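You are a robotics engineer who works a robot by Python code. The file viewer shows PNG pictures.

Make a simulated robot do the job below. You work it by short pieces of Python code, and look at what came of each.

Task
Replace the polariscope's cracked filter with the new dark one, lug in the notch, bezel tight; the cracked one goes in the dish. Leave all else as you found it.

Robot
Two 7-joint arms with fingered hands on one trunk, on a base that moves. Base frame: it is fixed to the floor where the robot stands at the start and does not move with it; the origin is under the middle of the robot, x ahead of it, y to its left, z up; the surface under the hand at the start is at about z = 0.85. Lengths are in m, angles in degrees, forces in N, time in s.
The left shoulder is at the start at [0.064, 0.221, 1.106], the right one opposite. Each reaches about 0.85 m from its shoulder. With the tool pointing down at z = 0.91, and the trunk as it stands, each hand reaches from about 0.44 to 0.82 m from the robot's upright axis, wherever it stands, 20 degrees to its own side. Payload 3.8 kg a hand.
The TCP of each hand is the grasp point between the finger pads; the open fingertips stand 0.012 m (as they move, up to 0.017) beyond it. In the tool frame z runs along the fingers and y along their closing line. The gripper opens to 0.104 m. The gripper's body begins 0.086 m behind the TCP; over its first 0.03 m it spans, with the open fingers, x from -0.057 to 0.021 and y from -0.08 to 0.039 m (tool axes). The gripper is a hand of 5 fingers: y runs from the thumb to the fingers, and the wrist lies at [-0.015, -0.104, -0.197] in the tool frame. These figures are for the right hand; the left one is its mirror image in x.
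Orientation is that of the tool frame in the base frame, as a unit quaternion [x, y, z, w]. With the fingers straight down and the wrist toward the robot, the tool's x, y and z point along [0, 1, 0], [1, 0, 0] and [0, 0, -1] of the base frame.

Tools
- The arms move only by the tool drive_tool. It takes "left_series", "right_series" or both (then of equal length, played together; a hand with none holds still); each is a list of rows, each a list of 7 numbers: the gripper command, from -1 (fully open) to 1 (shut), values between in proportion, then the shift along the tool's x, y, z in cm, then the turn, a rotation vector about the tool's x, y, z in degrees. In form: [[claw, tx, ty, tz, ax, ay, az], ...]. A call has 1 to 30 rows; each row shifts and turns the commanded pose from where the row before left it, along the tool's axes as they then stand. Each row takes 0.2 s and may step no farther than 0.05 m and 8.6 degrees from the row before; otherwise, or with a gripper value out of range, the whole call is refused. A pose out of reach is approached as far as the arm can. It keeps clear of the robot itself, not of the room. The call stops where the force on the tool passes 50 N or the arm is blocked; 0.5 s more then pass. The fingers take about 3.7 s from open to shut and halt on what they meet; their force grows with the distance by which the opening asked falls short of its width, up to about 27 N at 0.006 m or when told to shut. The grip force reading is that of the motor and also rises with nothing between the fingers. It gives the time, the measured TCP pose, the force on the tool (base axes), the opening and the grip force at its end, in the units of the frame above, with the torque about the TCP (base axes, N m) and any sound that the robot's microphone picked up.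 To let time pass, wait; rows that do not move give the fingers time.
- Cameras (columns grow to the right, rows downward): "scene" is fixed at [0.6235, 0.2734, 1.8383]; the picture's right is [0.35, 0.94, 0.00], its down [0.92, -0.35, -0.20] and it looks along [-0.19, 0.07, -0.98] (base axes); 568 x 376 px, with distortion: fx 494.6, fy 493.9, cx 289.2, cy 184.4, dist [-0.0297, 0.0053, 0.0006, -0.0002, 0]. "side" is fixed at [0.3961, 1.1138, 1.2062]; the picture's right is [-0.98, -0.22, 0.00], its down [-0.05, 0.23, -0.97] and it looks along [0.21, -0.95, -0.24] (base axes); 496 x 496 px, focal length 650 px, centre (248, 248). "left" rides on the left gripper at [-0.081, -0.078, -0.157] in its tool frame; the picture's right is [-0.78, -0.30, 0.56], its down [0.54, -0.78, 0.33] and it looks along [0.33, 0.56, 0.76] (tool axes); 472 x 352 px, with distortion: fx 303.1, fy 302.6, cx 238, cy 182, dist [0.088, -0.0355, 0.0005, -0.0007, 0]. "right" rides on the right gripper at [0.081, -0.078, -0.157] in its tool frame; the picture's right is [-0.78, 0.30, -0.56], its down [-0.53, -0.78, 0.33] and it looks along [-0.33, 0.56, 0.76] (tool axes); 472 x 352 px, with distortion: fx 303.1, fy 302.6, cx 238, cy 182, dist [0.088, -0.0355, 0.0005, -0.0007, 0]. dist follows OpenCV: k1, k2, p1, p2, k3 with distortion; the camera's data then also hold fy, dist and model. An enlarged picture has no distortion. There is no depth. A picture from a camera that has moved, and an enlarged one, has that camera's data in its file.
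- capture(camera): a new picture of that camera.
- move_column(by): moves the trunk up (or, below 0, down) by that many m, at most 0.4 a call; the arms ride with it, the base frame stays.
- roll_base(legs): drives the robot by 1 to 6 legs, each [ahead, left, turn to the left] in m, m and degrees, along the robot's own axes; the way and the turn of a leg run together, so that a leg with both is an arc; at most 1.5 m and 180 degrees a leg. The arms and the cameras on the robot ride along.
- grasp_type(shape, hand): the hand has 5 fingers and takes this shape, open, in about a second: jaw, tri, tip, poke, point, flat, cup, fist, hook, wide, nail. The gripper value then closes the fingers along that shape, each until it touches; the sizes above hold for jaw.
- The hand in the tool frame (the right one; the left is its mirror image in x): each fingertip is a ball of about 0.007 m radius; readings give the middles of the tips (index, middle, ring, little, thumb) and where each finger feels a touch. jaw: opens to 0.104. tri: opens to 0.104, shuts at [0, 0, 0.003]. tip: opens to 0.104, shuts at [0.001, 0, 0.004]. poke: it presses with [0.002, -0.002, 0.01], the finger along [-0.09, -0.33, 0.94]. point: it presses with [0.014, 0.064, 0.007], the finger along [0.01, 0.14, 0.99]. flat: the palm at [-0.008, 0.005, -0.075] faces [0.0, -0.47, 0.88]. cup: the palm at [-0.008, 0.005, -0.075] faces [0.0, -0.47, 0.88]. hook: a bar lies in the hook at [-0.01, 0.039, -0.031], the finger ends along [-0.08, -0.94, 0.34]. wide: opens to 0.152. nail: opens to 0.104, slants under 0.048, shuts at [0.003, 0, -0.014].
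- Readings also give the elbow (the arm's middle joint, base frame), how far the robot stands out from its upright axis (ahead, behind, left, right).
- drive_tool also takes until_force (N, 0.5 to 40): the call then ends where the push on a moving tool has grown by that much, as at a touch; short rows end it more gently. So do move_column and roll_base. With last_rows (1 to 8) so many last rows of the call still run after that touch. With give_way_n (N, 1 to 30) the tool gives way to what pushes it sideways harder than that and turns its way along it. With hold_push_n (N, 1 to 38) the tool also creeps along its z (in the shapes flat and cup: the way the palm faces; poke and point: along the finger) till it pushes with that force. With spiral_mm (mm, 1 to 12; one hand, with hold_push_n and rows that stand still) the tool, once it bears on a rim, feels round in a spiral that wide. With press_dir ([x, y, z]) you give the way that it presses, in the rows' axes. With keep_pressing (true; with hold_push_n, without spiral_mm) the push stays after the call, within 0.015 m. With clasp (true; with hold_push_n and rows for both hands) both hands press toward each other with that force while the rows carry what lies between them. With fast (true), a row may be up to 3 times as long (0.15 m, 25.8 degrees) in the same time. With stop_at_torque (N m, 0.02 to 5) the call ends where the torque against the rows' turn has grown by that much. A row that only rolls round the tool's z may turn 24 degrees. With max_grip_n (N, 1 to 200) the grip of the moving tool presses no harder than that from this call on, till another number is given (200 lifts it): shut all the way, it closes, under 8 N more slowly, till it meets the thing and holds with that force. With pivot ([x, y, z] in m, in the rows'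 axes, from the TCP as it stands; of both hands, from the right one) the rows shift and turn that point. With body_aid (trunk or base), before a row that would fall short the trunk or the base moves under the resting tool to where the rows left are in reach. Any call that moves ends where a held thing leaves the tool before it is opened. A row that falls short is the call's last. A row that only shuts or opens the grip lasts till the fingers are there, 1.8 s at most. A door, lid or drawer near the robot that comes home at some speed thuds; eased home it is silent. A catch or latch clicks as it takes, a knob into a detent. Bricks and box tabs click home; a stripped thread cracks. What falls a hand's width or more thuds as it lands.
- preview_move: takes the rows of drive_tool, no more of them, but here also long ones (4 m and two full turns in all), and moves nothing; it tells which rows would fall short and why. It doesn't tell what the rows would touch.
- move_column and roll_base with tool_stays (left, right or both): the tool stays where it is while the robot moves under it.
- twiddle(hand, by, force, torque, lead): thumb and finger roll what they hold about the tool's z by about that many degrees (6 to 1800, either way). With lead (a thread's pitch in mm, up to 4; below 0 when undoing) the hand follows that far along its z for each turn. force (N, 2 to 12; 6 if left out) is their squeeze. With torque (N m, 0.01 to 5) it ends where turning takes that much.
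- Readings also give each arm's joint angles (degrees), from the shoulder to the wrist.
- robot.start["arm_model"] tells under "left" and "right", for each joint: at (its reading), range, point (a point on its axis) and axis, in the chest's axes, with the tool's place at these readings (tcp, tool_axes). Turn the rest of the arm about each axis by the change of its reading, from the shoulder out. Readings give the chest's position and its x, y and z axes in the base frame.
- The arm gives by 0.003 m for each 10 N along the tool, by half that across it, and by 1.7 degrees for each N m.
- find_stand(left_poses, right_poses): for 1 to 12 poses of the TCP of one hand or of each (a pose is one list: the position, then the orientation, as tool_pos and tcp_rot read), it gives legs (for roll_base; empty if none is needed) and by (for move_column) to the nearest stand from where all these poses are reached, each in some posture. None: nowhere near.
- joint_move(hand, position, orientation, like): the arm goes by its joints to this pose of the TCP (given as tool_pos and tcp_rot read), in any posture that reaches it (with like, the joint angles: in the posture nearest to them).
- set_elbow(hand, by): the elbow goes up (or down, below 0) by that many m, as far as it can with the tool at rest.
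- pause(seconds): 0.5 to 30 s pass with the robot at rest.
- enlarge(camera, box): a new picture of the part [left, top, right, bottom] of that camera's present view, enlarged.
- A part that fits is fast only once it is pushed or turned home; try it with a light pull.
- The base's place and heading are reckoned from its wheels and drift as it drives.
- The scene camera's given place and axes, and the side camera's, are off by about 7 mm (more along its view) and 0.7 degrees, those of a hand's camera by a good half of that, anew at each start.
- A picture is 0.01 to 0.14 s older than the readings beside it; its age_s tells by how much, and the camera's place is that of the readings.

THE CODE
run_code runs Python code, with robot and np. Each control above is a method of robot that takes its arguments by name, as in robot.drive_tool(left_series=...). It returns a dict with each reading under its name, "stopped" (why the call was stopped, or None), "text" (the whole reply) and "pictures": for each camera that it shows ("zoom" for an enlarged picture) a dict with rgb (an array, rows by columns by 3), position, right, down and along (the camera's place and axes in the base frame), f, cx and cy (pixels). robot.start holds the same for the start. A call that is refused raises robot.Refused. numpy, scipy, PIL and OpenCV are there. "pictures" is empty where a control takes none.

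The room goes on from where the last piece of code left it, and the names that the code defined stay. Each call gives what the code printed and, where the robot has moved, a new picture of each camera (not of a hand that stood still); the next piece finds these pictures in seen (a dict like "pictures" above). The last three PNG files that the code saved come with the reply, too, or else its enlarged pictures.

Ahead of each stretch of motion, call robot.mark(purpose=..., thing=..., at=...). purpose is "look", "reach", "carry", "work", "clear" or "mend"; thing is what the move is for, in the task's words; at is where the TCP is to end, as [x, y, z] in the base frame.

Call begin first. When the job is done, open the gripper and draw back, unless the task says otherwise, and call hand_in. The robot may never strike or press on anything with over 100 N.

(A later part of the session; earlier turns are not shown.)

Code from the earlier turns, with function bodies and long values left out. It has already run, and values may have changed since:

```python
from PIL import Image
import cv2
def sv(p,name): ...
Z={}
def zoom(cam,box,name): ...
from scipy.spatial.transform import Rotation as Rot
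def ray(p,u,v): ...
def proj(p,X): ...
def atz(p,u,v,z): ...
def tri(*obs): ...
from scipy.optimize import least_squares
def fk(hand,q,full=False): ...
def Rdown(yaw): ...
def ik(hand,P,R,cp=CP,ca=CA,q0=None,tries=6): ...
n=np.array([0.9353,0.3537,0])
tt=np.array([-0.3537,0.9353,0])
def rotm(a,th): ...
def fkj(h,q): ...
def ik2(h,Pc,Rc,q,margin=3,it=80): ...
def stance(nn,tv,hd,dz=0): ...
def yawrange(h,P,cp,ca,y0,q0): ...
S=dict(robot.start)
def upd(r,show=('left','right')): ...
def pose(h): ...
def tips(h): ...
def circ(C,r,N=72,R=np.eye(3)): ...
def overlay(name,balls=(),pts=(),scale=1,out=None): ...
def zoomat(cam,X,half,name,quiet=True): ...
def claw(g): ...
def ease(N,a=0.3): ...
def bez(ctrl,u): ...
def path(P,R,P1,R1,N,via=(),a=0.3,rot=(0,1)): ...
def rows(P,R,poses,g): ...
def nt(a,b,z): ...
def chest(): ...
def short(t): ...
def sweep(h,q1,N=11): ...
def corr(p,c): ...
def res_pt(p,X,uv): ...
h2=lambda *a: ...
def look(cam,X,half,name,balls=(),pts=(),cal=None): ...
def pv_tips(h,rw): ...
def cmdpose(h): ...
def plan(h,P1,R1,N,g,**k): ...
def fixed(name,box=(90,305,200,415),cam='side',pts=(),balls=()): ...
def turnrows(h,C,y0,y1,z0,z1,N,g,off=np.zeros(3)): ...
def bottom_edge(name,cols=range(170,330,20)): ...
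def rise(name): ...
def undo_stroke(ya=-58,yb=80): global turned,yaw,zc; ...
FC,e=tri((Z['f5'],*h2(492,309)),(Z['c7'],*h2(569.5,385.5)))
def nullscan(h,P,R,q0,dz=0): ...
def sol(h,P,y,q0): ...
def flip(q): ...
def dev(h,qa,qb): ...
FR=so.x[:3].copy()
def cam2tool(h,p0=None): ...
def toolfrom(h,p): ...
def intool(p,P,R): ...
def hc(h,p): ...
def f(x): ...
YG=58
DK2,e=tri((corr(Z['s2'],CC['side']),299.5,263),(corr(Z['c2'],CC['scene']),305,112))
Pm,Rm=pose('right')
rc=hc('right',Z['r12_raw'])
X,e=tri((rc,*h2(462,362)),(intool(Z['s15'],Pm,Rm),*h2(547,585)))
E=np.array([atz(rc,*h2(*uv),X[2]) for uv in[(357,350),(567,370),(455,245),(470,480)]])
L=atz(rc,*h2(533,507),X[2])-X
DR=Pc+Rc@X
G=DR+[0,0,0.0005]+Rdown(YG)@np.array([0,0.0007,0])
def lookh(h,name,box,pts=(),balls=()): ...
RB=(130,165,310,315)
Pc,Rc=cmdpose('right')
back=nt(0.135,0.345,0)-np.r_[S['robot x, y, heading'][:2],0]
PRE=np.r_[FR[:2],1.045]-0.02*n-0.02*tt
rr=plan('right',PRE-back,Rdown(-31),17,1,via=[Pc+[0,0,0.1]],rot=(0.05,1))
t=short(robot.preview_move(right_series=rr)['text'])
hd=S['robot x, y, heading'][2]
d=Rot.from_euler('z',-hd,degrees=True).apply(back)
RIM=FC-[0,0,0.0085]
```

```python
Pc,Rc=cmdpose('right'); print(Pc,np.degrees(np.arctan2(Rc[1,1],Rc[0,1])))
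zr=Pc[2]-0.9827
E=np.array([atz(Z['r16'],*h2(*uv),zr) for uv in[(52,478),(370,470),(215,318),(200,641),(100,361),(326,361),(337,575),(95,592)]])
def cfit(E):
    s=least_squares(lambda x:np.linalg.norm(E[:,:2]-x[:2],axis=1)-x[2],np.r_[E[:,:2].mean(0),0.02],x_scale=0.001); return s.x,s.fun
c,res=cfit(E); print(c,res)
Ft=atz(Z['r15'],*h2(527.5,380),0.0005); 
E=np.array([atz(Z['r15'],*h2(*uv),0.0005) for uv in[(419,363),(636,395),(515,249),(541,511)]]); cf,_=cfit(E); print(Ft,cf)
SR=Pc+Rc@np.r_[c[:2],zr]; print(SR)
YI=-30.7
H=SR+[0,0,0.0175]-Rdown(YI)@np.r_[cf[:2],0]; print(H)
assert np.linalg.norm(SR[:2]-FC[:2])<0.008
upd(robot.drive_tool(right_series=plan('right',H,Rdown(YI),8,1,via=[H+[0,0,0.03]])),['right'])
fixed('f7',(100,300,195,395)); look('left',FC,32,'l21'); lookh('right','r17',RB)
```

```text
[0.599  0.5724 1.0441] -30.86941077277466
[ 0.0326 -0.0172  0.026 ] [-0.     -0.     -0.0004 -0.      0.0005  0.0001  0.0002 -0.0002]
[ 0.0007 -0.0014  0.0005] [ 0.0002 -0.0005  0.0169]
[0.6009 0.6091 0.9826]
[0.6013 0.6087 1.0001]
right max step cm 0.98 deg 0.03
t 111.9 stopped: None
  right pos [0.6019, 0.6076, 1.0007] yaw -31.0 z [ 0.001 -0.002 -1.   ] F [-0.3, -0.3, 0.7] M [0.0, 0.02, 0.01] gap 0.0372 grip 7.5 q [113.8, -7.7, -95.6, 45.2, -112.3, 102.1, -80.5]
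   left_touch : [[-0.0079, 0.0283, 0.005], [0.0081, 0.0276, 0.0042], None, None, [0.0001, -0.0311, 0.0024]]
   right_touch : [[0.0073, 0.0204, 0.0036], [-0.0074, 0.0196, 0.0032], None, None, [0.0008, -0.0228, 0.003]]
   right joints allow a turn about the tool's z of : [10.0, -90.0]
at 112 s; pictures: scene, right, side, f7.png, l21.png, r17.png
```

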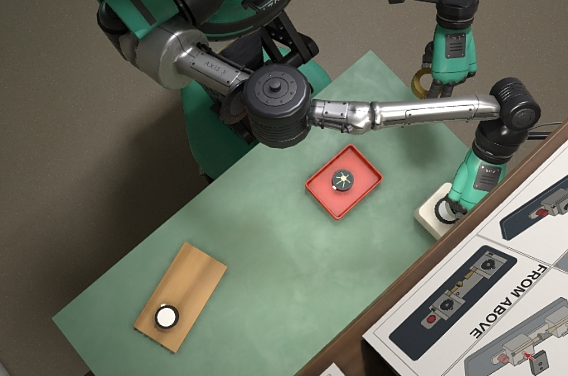

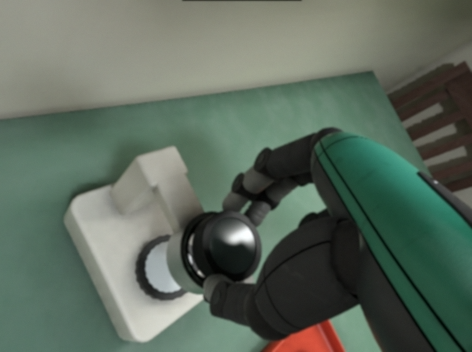

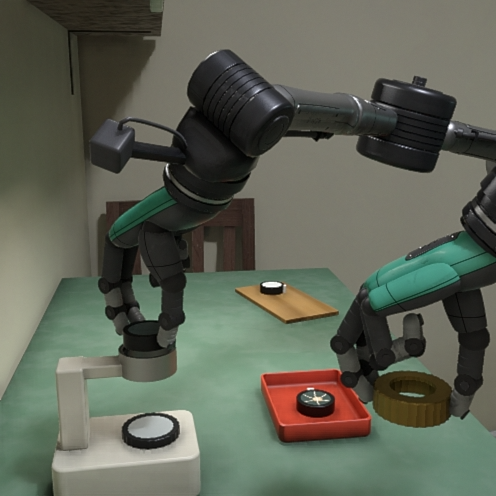

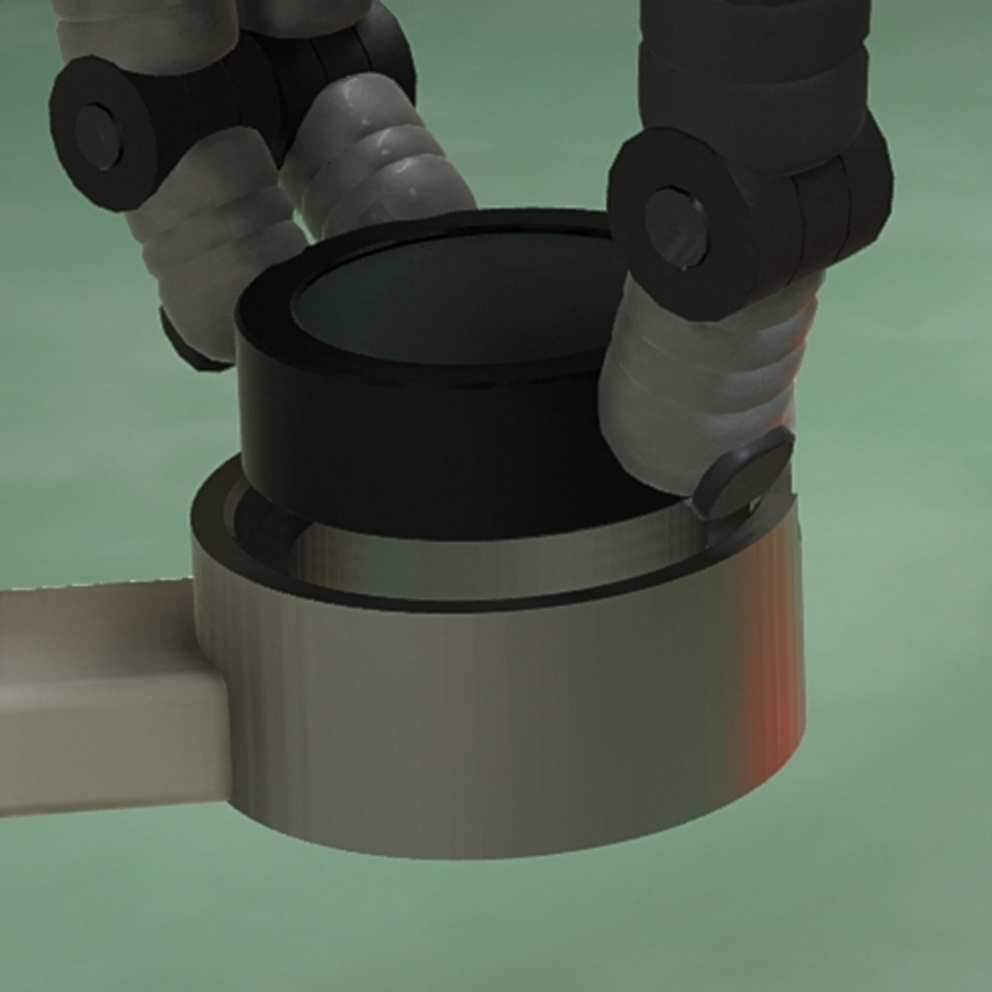

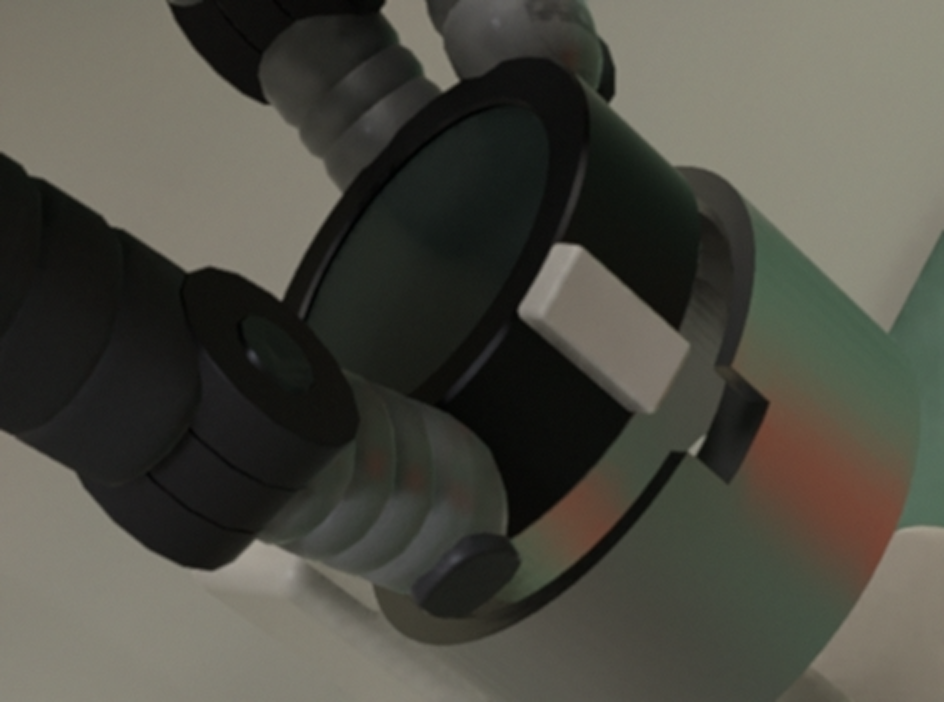

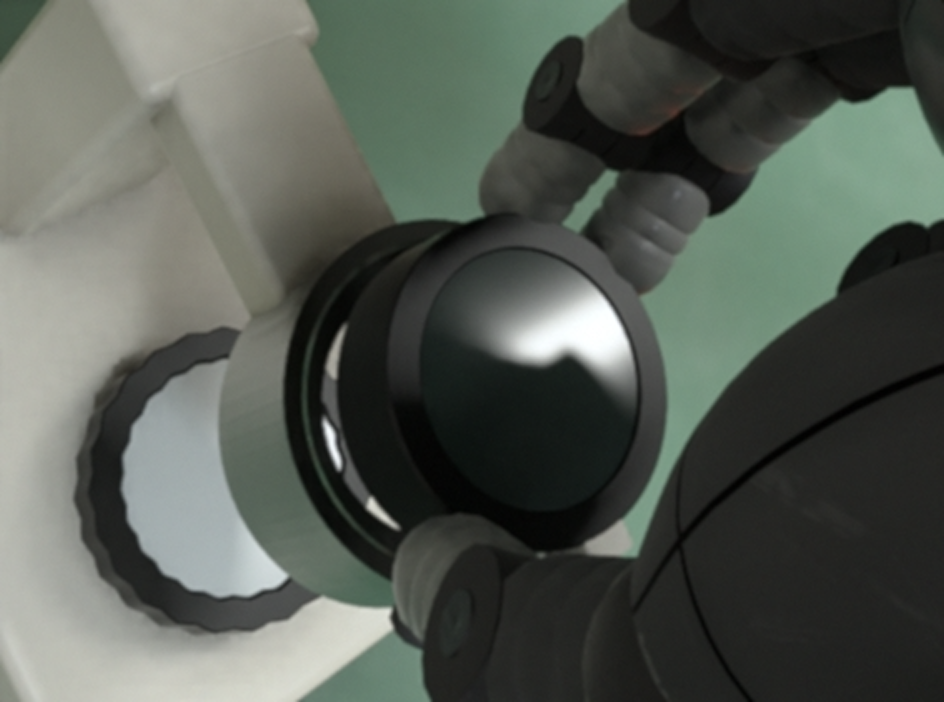

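```python
def lat(name,uv,C=FC):
    o,d=ray(Z[name],*h2(*uv)); d=d[:2]/np.linalg.norm(d[:2]); v=(C-o)[:2]; return (v[0]*d[1]-v[1]*d[0])*1000   # + = to the camera's left (CCW)
print('side',[round(lat('f7',uv),2) for uv in[(241,460),(235,330),(191,520),(805,700)]])
print('left',[round(lat('l21',uv),2) for uv in[(640,142),(830,276),(420,668),(690,346),(650,415),(769,403),(728,484),(730,367),(686,453)]])
im=Z['l21']['rgb'].astype(float); Image.fromarray(cv2.resize(np.clip(255*(im/160)**0.7,0,255).astype(np.uint8),None,fx=2,fy=2,interpolation=cv2.INTER_CUBIC)).save('o1.png')
print((FC-Z['f7']['position'])[:2],(FC-Z['l21']['position'])[:2])
```

```text
side [np.float64(21.5), np.float64(21.43), np.float64(25.91), np.float64(-25.38)]
left [np.float64(-21.28), np.float64(-24.44), np.float64(30.01), np.float64(-10.46), np.float64(-2.97), np.float64(-11.46), np.float64(-2.85), np.float64(-11.52), np.float64(-2.46)]
[ 0.209  -0.5088] [0.3269 0.0203]
at 112 s; pictures: o1.png
```

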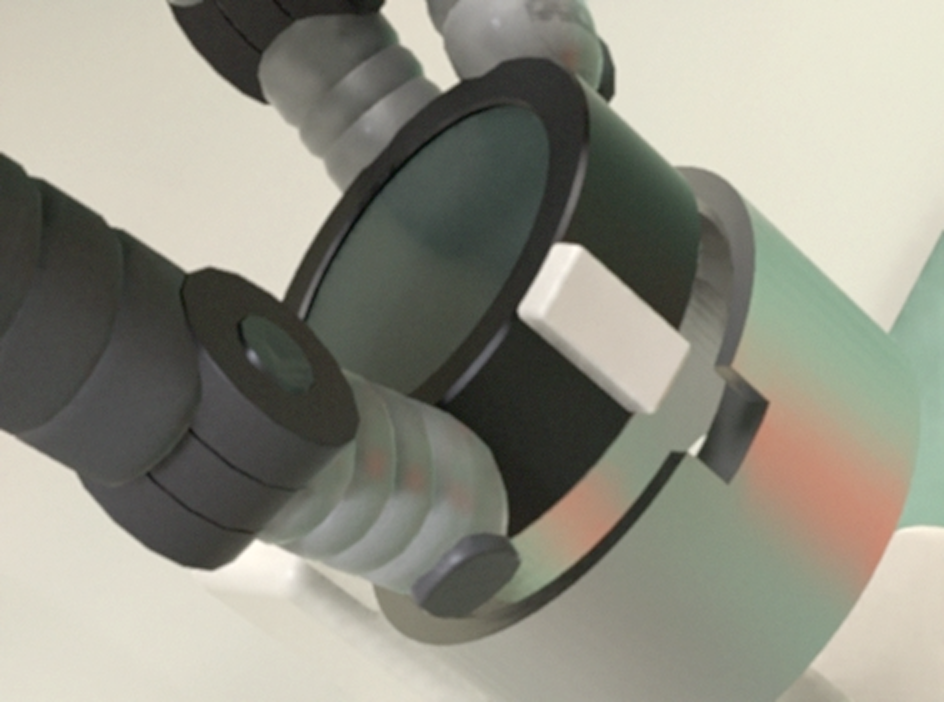

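```python
YI=-27.8; H1=H+[0,0.0009,-0.002]
P,R=cmdpose('right'); print(P)
ps=path(P,R,H1,Rdown(YI),2)+[(H1-[0,0,0.001*k],Rdown(YI)) for k in range(1,10)]
robot.mark(purpose='carry',thing='new dark filter',at=(H1-[0,0,0.0075]).tolist())
upd(robot.drive_tool(right_series=rows(P,R,ps,1),until_force=3),['right']); print(S['right_fingertips'])
fixed('f8',(105,312,190,397)); look('left',FC,32,'l22'); lookh('right','r18',RB)
```

```text
[0.6011 0.6087 1.0001]
t 114.4 stopped: stopped in row 10 (right hand): the force on the tool changed by as much as was asked; the commanded pose now lies on the row's line, as far along as the tool got
  right pos [0.6011, 0.6095, 0.9941] yaw -27.6 z [-0.001 -0.003 -1.   ] F [1.8, 0.1, -0.3] M [-0.03, -0.03, 0.0] gap 0.0375 grip 8.3 q [113.4, -6.2, -95.8, 48.4, -112.6, 100.4, -81.5]
   left_touch : [[-0.0085, 0.0284, 0.0041], [0.0079, 0.0277, 0.0039], None, None, [-0.0002, -0.0309, 0.0036]]
   right_touch : [[0.0073, 0.0211, 0.0044], [-0.0076, 0.021, 0.0049], None, None, [0.0008, -0.0215, 0.0026]]
   right joints allow a turn about the tool's z of : [10.0, -90.0]
   stopped in row 10 (right hand) : the force on the tool changed by as much as was asked; the commanded pose now lies on the row's line, as far along as the tool got
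[[0.0089, 0.0249, 0.0044], [-0.0085, 0.0245, 0.0037], [-0.0248, -0.0041, -0.0657], [-0.0375, -0.0058, -0.0703], [0.0012, -0.0274, 0.0035]]
at 114 s; pictures: scene, right, side, f8.png, l22.png, r18.png
```

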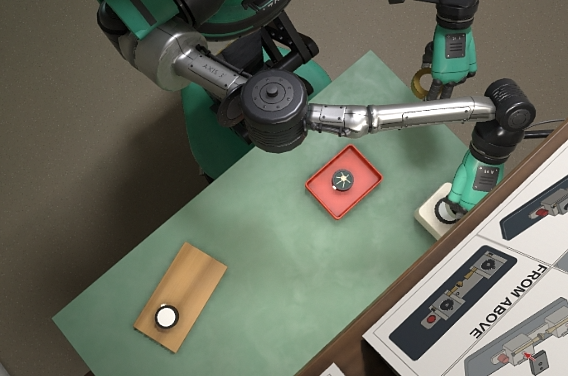

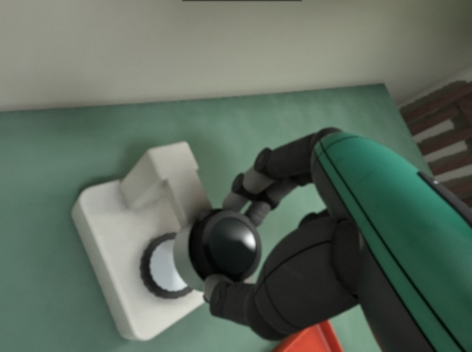

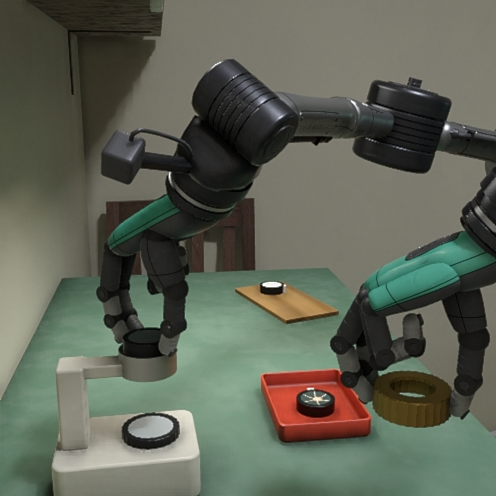

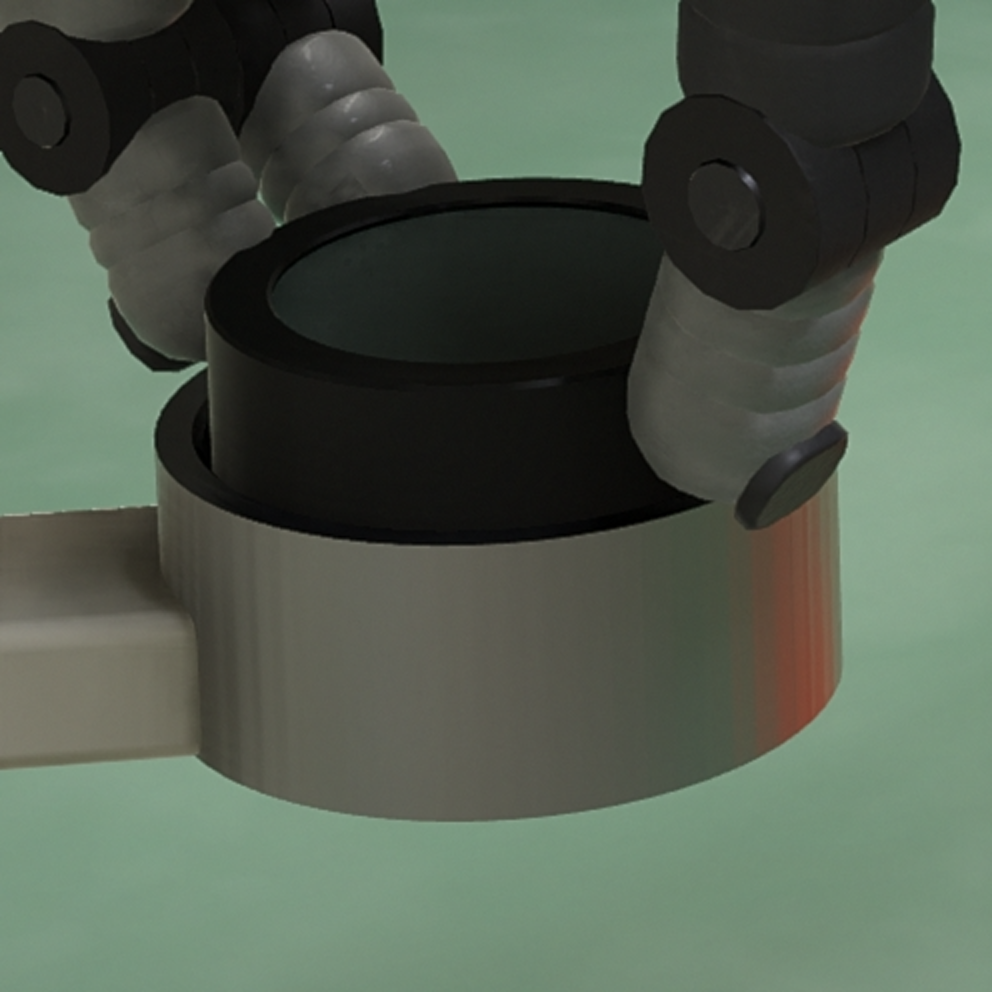

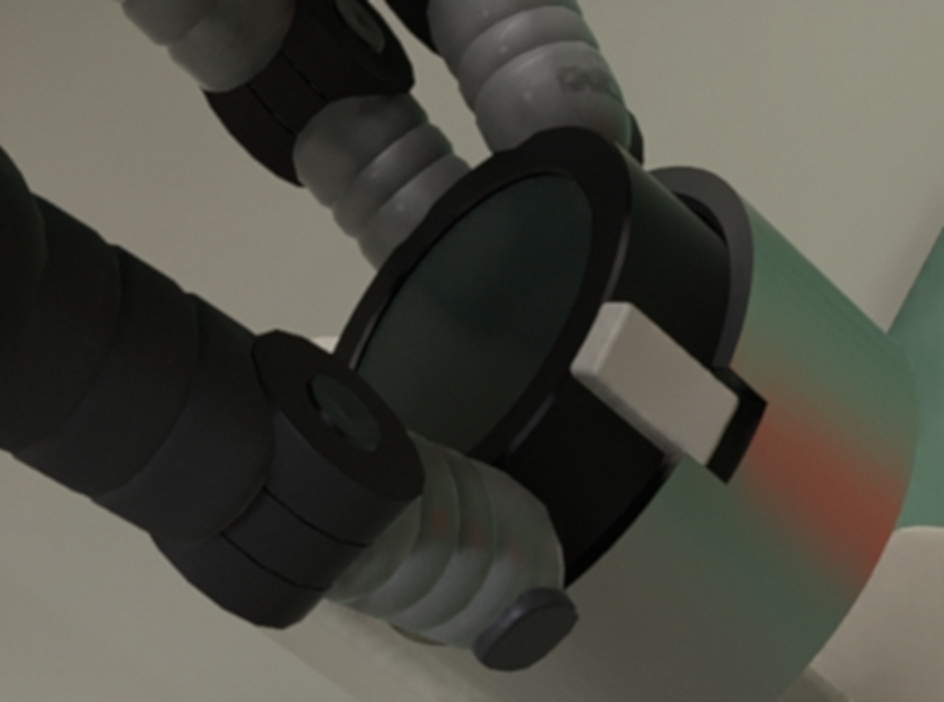

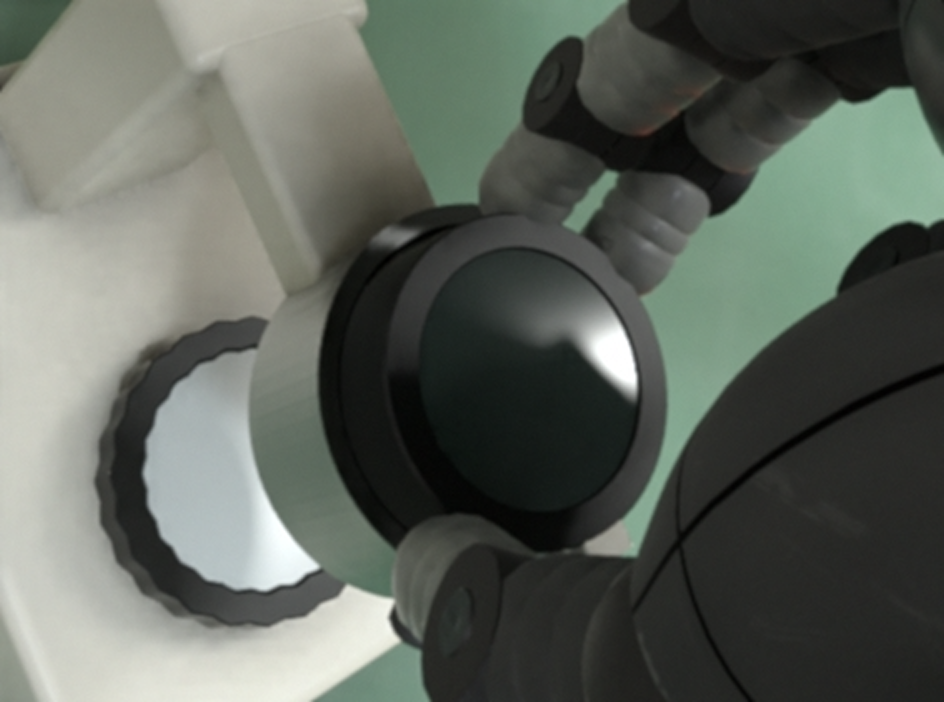

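```python
P,R=cmdpose('right'); print(P)
robot.mark(purpose='work',thing='new dark filter',at=[0.6015,0.6096,0.9915])
g=claw(0.053)
upd(robot.drive_tool(right_series=rows(P,R,path(P,R,np.array([0.6016,0.6096,0.9915]),Rdown(YI),2),1)+[[1,0,0,0,0,0,0],[g,0,0,0,0,0,0]]),['right'])
fixed('f9',(105,312,190,397)); look('left',FC,32,'l23')
Image.fromarray(np.hstack([Z['f5']['rgb'],Z['f9']['rgb']]).astype(np.uint8)).save('d.png')
def topedge(name,cols): 
    g=Z[name]['rgb'][...,1].astype(float); return np.array([70+np.argmax(-np.diff(g[70:130,c])) for c in cols])
print(topedge('f5',range(240,320,10)),topedge('f9',range(240,320,10)))
```

```text
[0.6013 0.6097 0.9931]
t 116.5 stopped: None
  right pos [0.6018, 0.6101, 0.9914] yaw -27.6 z [-0.003 -0.002 -1.   ] F [-1.0, 0.2, 0.6] M [0.01, 0.0, 0.01] gap 0.0536 grip 0.0 q [113.2, -6.2, -95.9, 48.2, -112.6, 100.1, -81.5]
   left_mean force : [0.02, 0.07, -1.34]
   left_touch : [[-0.0076, 0.0279, 0.0044], [0.009, 0.0279, 0.004], None, None, [-0.0001, -0.031, 0.0027]]
   right_mean force : [0.01, -0.26, 1.46]
   right joints allow a turn about the tool's z of : [10.0, -90.0]
[102 101 101 101 101 101 127 124] [102 102 101 101 102 102 103 104]
at 117 s; pictures: scene, right, side, f9.png, l23.png, d.png
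```

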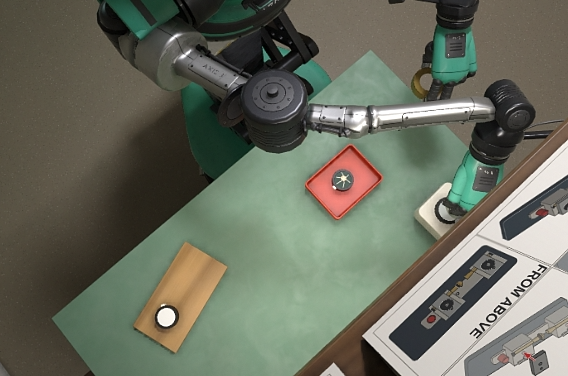

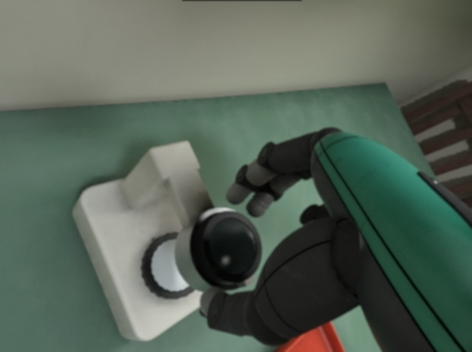

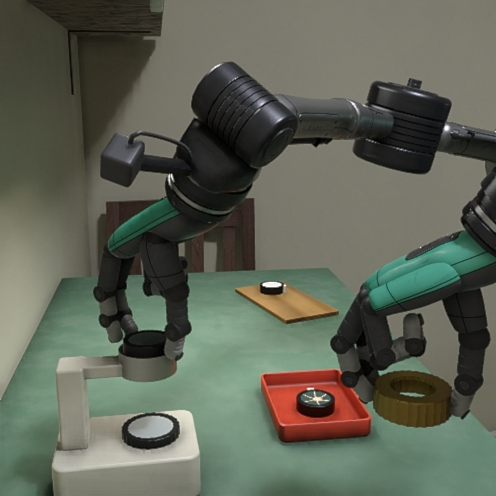

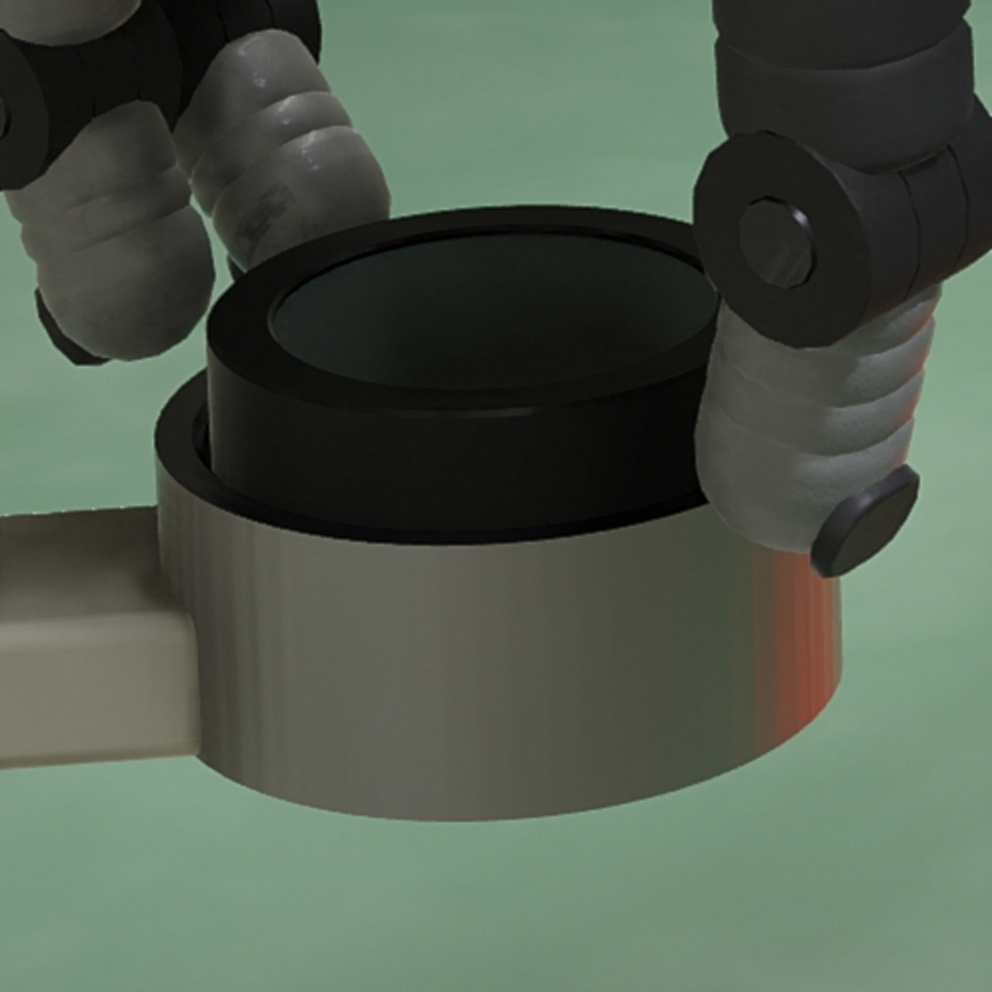

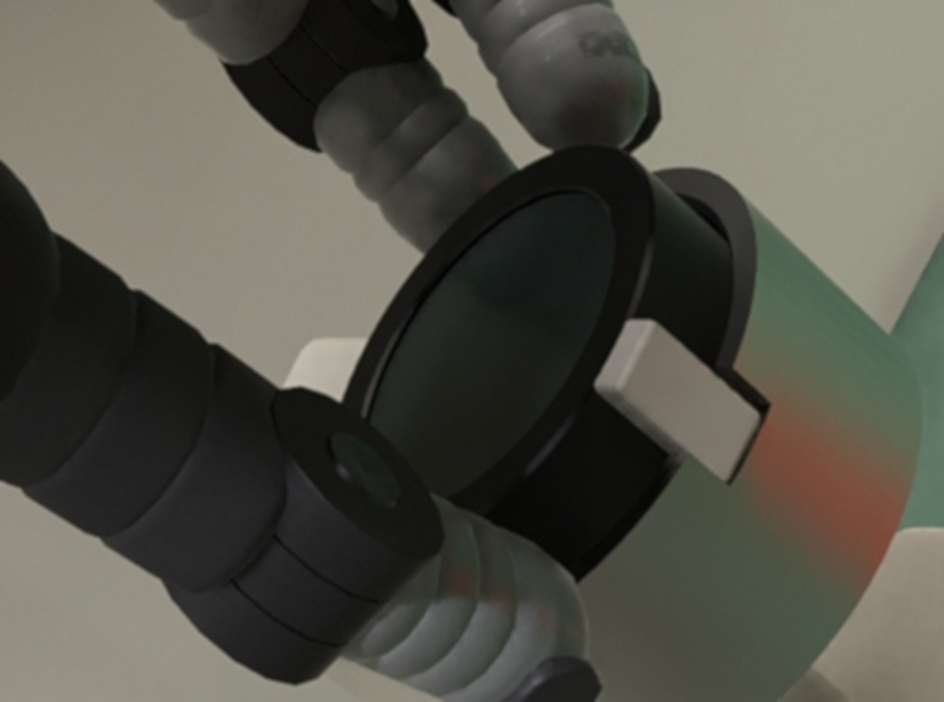

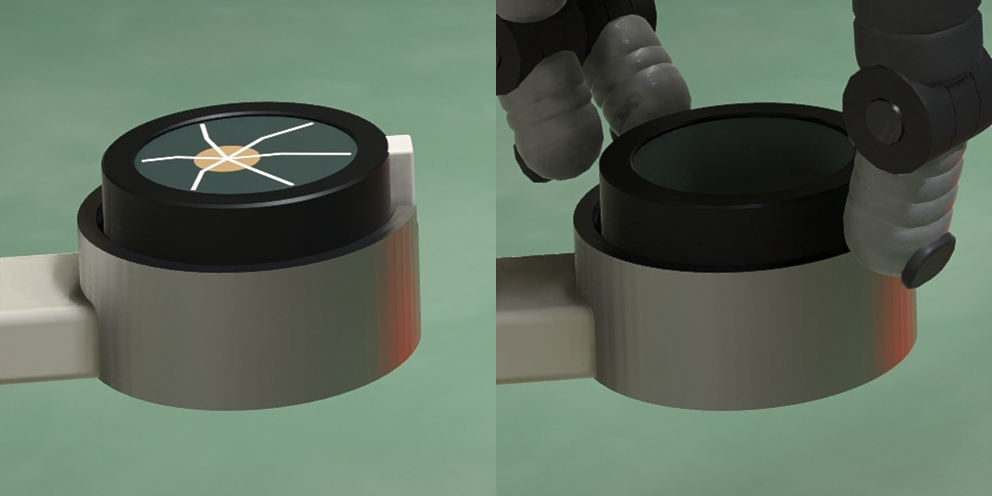

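```python
BL=np.array([0.6023,0.6105,0.9926]); HB=np.r_[BL[:2],1.008]
Pr,_=pose('right'); Pl,_=pose('left')
WR=nt(0.58,0.03,1.05)
rr=plan('right',WR,Rdown(10),16,[claw(0.053)]*3+[-1]*13,via=[Pr+[0,0,0.05],Pr+[0,0,0.06],Pr+[0,0,0.07]],rot=(0.1,1))
rl=plan('left',HB,Rdown(78),17,1,via=[Pl+0.03*n+[0,0,0.06],HB+[0,0,0.06]],rot=(0,0.92))
rl=[[1,0,0,0,0,0,0]]*9+rl; rr=rr+[[-1,0,0,0,0,0,0]]*10
t=short(robot.preview_move(left_series=rl,right_series=rr)['text']); print(t)
assert 'short' not in t[0]
robot.mark(purpose='carry',thing='bezel',at=[0.602,0.610,0.992])
upd(robot.drive_tool(left_series=rl,right_series=rr,max_grip_n=14))
fixed('f10',(95,292,200,397)); lookh('left','l24',(150,160,350,310))
Image.fromarray(np.hstack([Z['lb0']['rgb'],Z['l24']['rgb']]).astype(np.uint8)).save('d.png')
```

```text
right max step cm 3.42 deg 3.36
left max step cm 2.01 deg 7.58
['every row is in reach']
t 122.1 stopped: None
  left pos [0.6025, 0.6095, 1.0089] yaw 77.7 z [ 0.002 -0.002 -1.   ] F [-0.2, -0.7, -1.1] M [0.04, -0.01, -0.04] gap 0.0504 grip 14.2 q [113.6, -2.3, -93.2, 49.8, 65.9, -105.5, 102.1]
  right pos [0.5307, 0.2333, 1.051] yaw 10.0 z [-0.     0.003 -1.   ] F [0.7, 0.3, -0.2] M [-0.03, -0.01, -0.01] gap 0.0992 grip 0.0 q [121.5, 86.3, -82.7, 130.8, -100.8, 88.9, -126.0]
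   left_touch : [[-0.0079, 0.0279, 0.0044], [0.0083, 0.0284, 0.004], None, None, [-0.0003, -0.0311, 0.0022]]
   left joints allow a turn about the tool's z of : [150.0, -10.0]
   right joints allow a turn about the tool's z of : [260.0, -30.0]
at 122 s; pictures: scene, right, left, side, f10.png, l24.png, d.png
```

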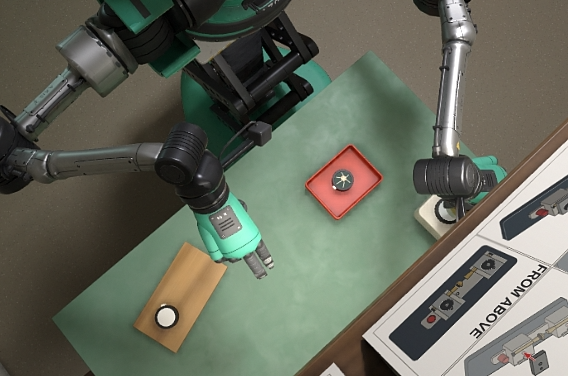

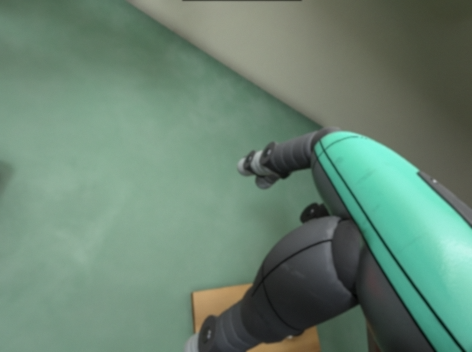

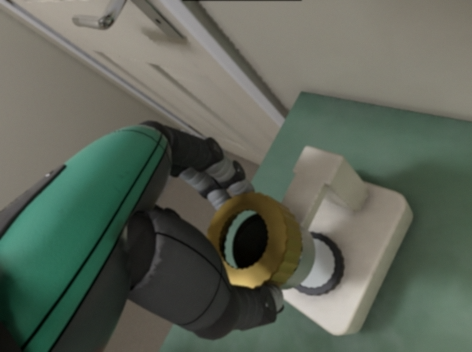

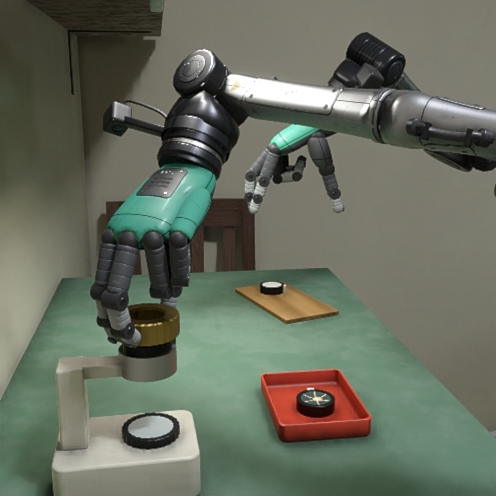

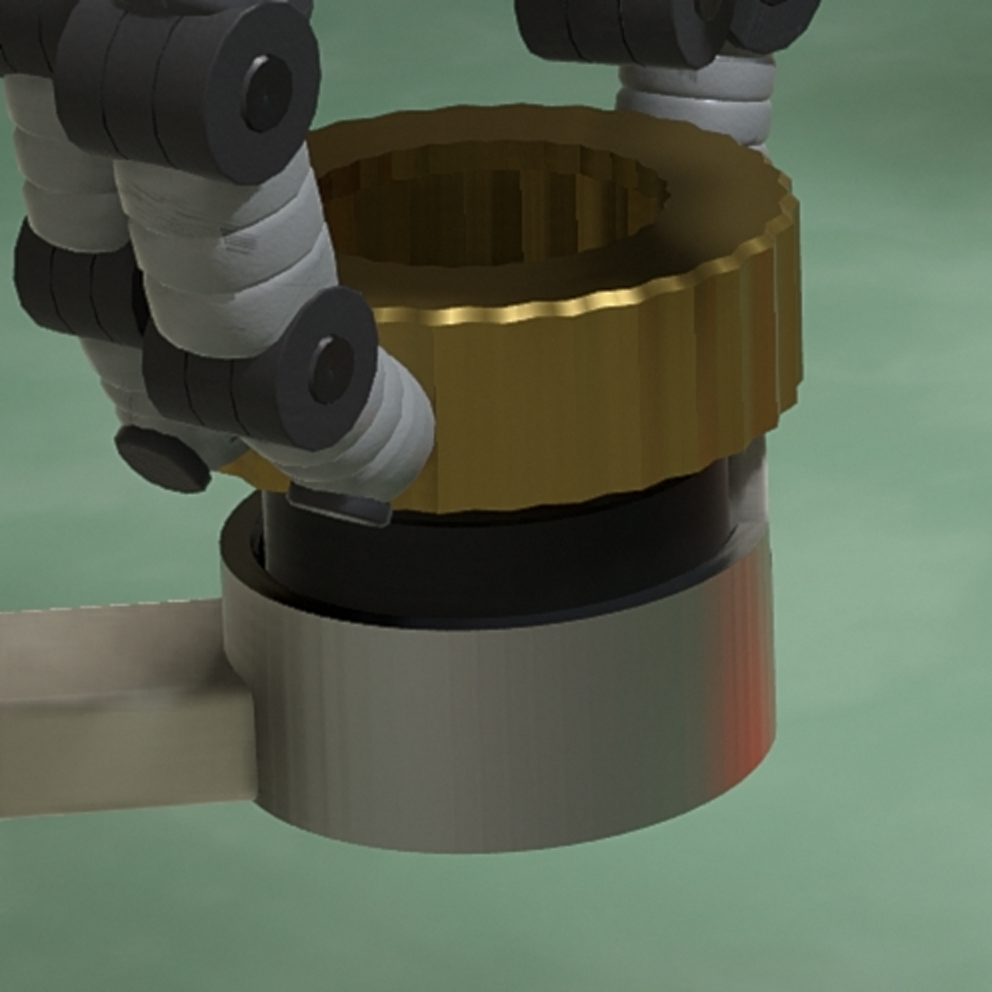

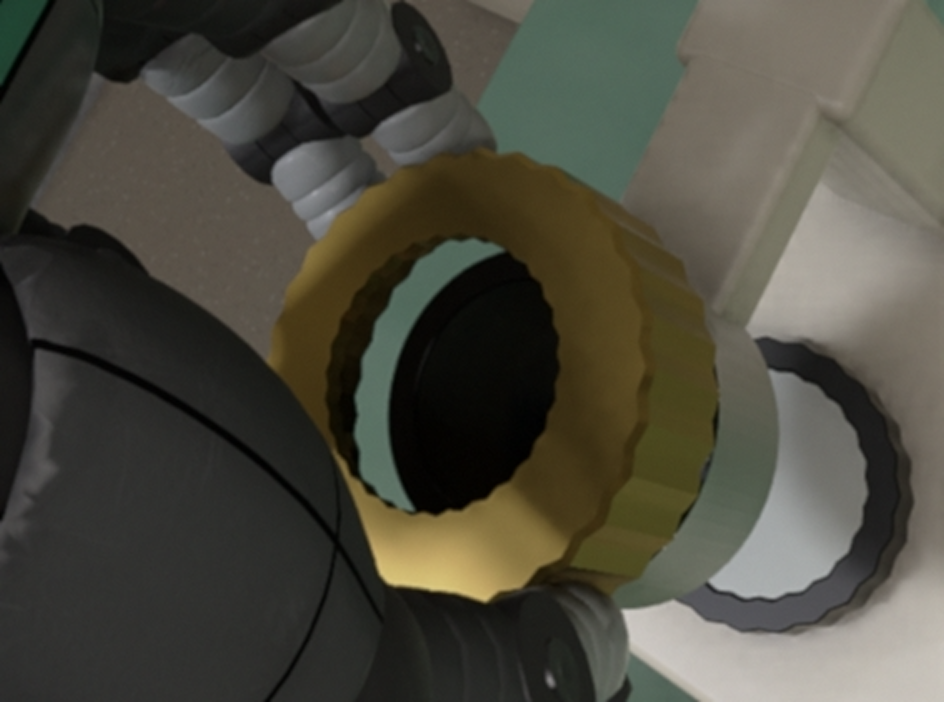

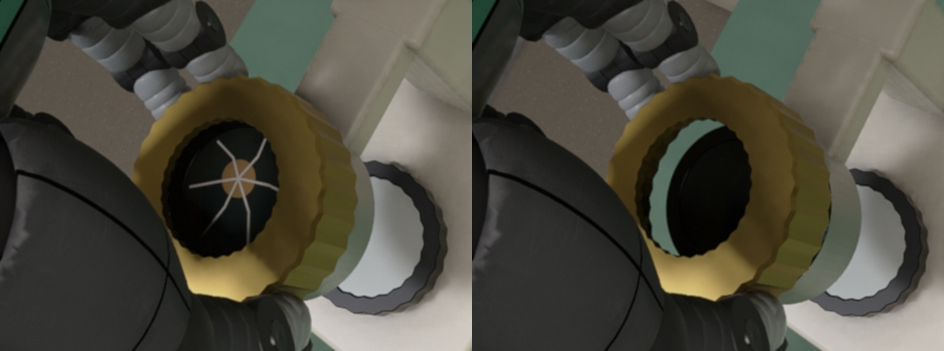

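```python
print('side right edge now %.2f  free %.2f  on thread %.2f'%(lat('f10',(803,350)),lat('f_free',(824,350)),lat('f2',(821,400))))
def zside(name,uv,r):
    o,d=ray(Z[name],*h2(*uv)); v=(FC-o)[:2]; dd=d[:2]/np.linalg.norm(d[:2]); s=v@dd; l=v[0]*dd[1]-v[1]*dd[0]
    return o[2]+d[2]/np.linalg.norm(d[:2])*(s-np.sign(r)*np.sqrt(r*r-l*l))
zb_now=zside('f10',(480,511),0.0293); zb_free=zside('f_free',(520,511),0.0293); zb0=zside('f0',(490,566),0.0293); zh=zside('f10',(470,854),0.0256)
print('bezel bottom now/free/tight',zb_now,zb_free,zb0,'holder bottom',zh,'rim',zside('f10',(460,629),0.0256))
print('top far/near now',zside('f10',(500,103),-0.0293),zside('f10',(470,316),0.0293),'free',zside('f_free',(540,116),-0.0293),zside('f_free',(510,325),0.0293))
def holder(p,pts,z):
    E=np.array([atz(p,*h2(*uv),z) for uv in pts]); s=least_squares(lambda x:np.linalg.norm(E[:,:2]-x,axis=1)-0.0256,np.zeros(2),x_scale=.001); return s.x,s.fun
a=holder(hc('left',Z['lb0_raw']),[(748,420),(726,326),(716,530),(650,592)],0.0135+zb_free-zh)
b=holder(Z['l24'],[(778,435),(755,341),(748,535),(665,603)],0.0135+zb_now-zh); print(a,b,Rdown(78)@np.r_[b[0]-a[0],0])
overlay('l24',(),[circ(np.r_[b[0],0.0135+zb_now-zh],0.0256),circ(np.r_[b[0],0.0135+zb_now-0.9897],0.0216),circ(np.r_[b[0],-0.005],0.0293),circ(np.r_[b[0],0.0135],0.0293)],scale=2,out='o1')
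Z['lb0t']=hc('left',Z['lb0_raw']); overlay('lb0t',(),[circ(np.r_[a[0],0.0135+zb_free-zh],0.0256),circ(np.r_[a[0],0.0135+zb_free-0.9897],0.0216),circ(np.r_[a[0],-0.005],0.0293),circ(np.r_[a[0],0.0135],0.0293)],scale=2,out='o2')
```

```text
side right edge now -29.03  free -29.86  on thread -29.41
bezel bottom now/free/tight 0.9941801547265852 0.9799702899213857 0.9745152174502412 holder bottom 0.9592581388602452 rim 0.9813301190008397
top far/near now 1.0129600921471782 1.0126735050121822 free 0.9982863636013806 0.9986858068962143
(array([-0.0007, -0.002 ]), array([-0.0002,  0.0003, -0.0001,  0.0002])) (array([ 0.   , -0.001]), array([-0.0002,  0.0003, -0.0002,  0.0003])) [-0.0006  0.0011  0.    ]
at 122 s; pictures: o1.png, o2.png
```

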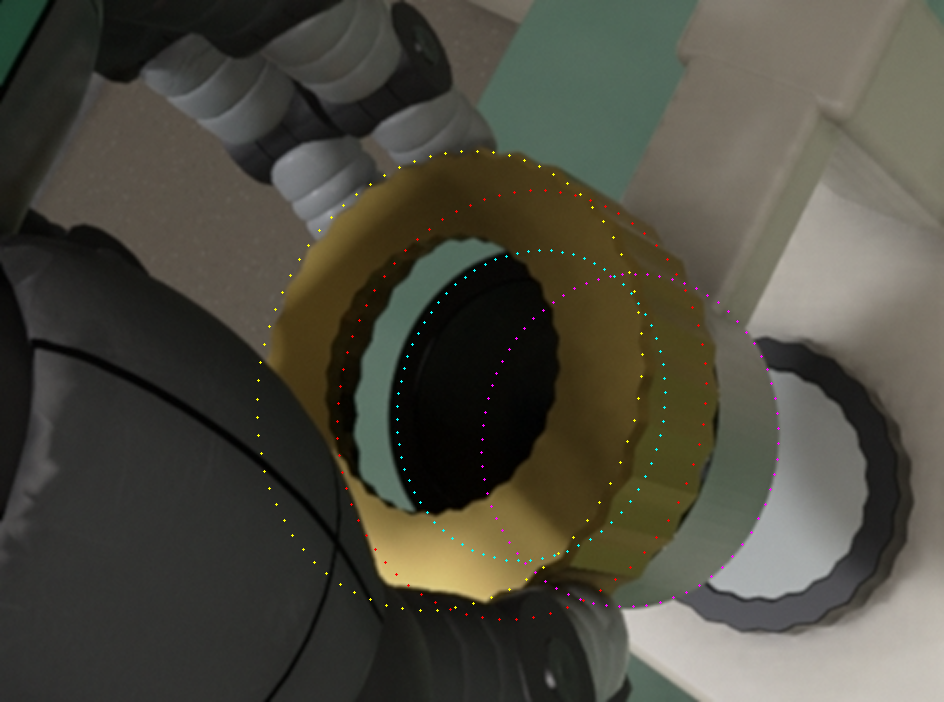

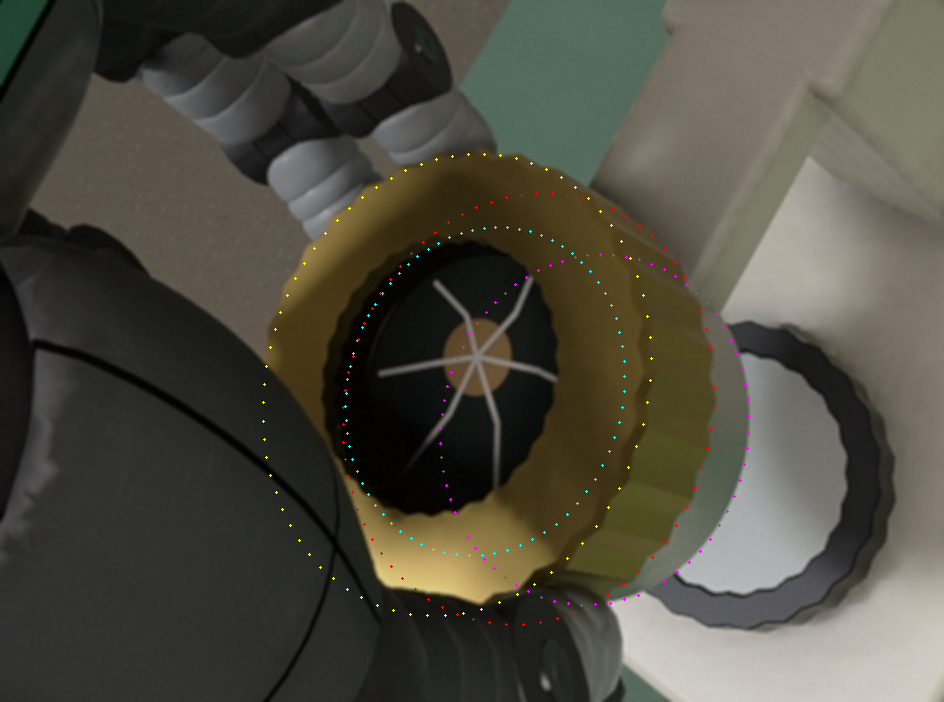

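```python
BL=np.array([0.6016,0.6114,0.9926]); H1=np.r_[BL[:2],1.0055]
P,R=cmdpose('left'); print(P)
ps=path(P,R,H1,Rdown(80),2)+[(H1-[0,0,z],Rdown(80)) for z in np.cumsum([0.0015]*8+[0.001]*4)]
upd(robot.drive_tool(left_series=rows(P,R,ps,1),until_force=4),['left']); print(S['left_fingertips'])
fixed('f11'); print('rise',rise('f11')); lookh('left','l25',(150,160,350,310))
```

```text
[0.6023 0.6102 1.0081]
t 125.2 stopped: None
  left pos [0.603, 0.6114, 0.9917] yaw 80.1 z [ 0.002  0.002 -1.   ] F [-0.5, -0.7, 1.9] M [0.0, 0.0, 0.0] gap 0.0508 grip 14.1 q [111.8, -2.7, -93.5, 49.3, 65.1, -105.8, 104.7]
   left_touch : [[-0.0087, 0.0278, 0.0046], [0.0086, 0.0283, 0.0039], None, None, [0.0002, -0.0309, 0.0026]]
   left joints allow a turn about the tool's z of : [150.0, -10.0]
[[-0.009, 0.0325, 0.0041], [0.0092, 0.0321, 0.0044], [0.0244, -0.0043, -0.0663], [0.0368, -0.0054, -0.07], [0.0003, -0.037, 0.0034]]
rise 3.0542941298867414
at 125 s; pictures: scene, left, side, f11.png, l25.png
```

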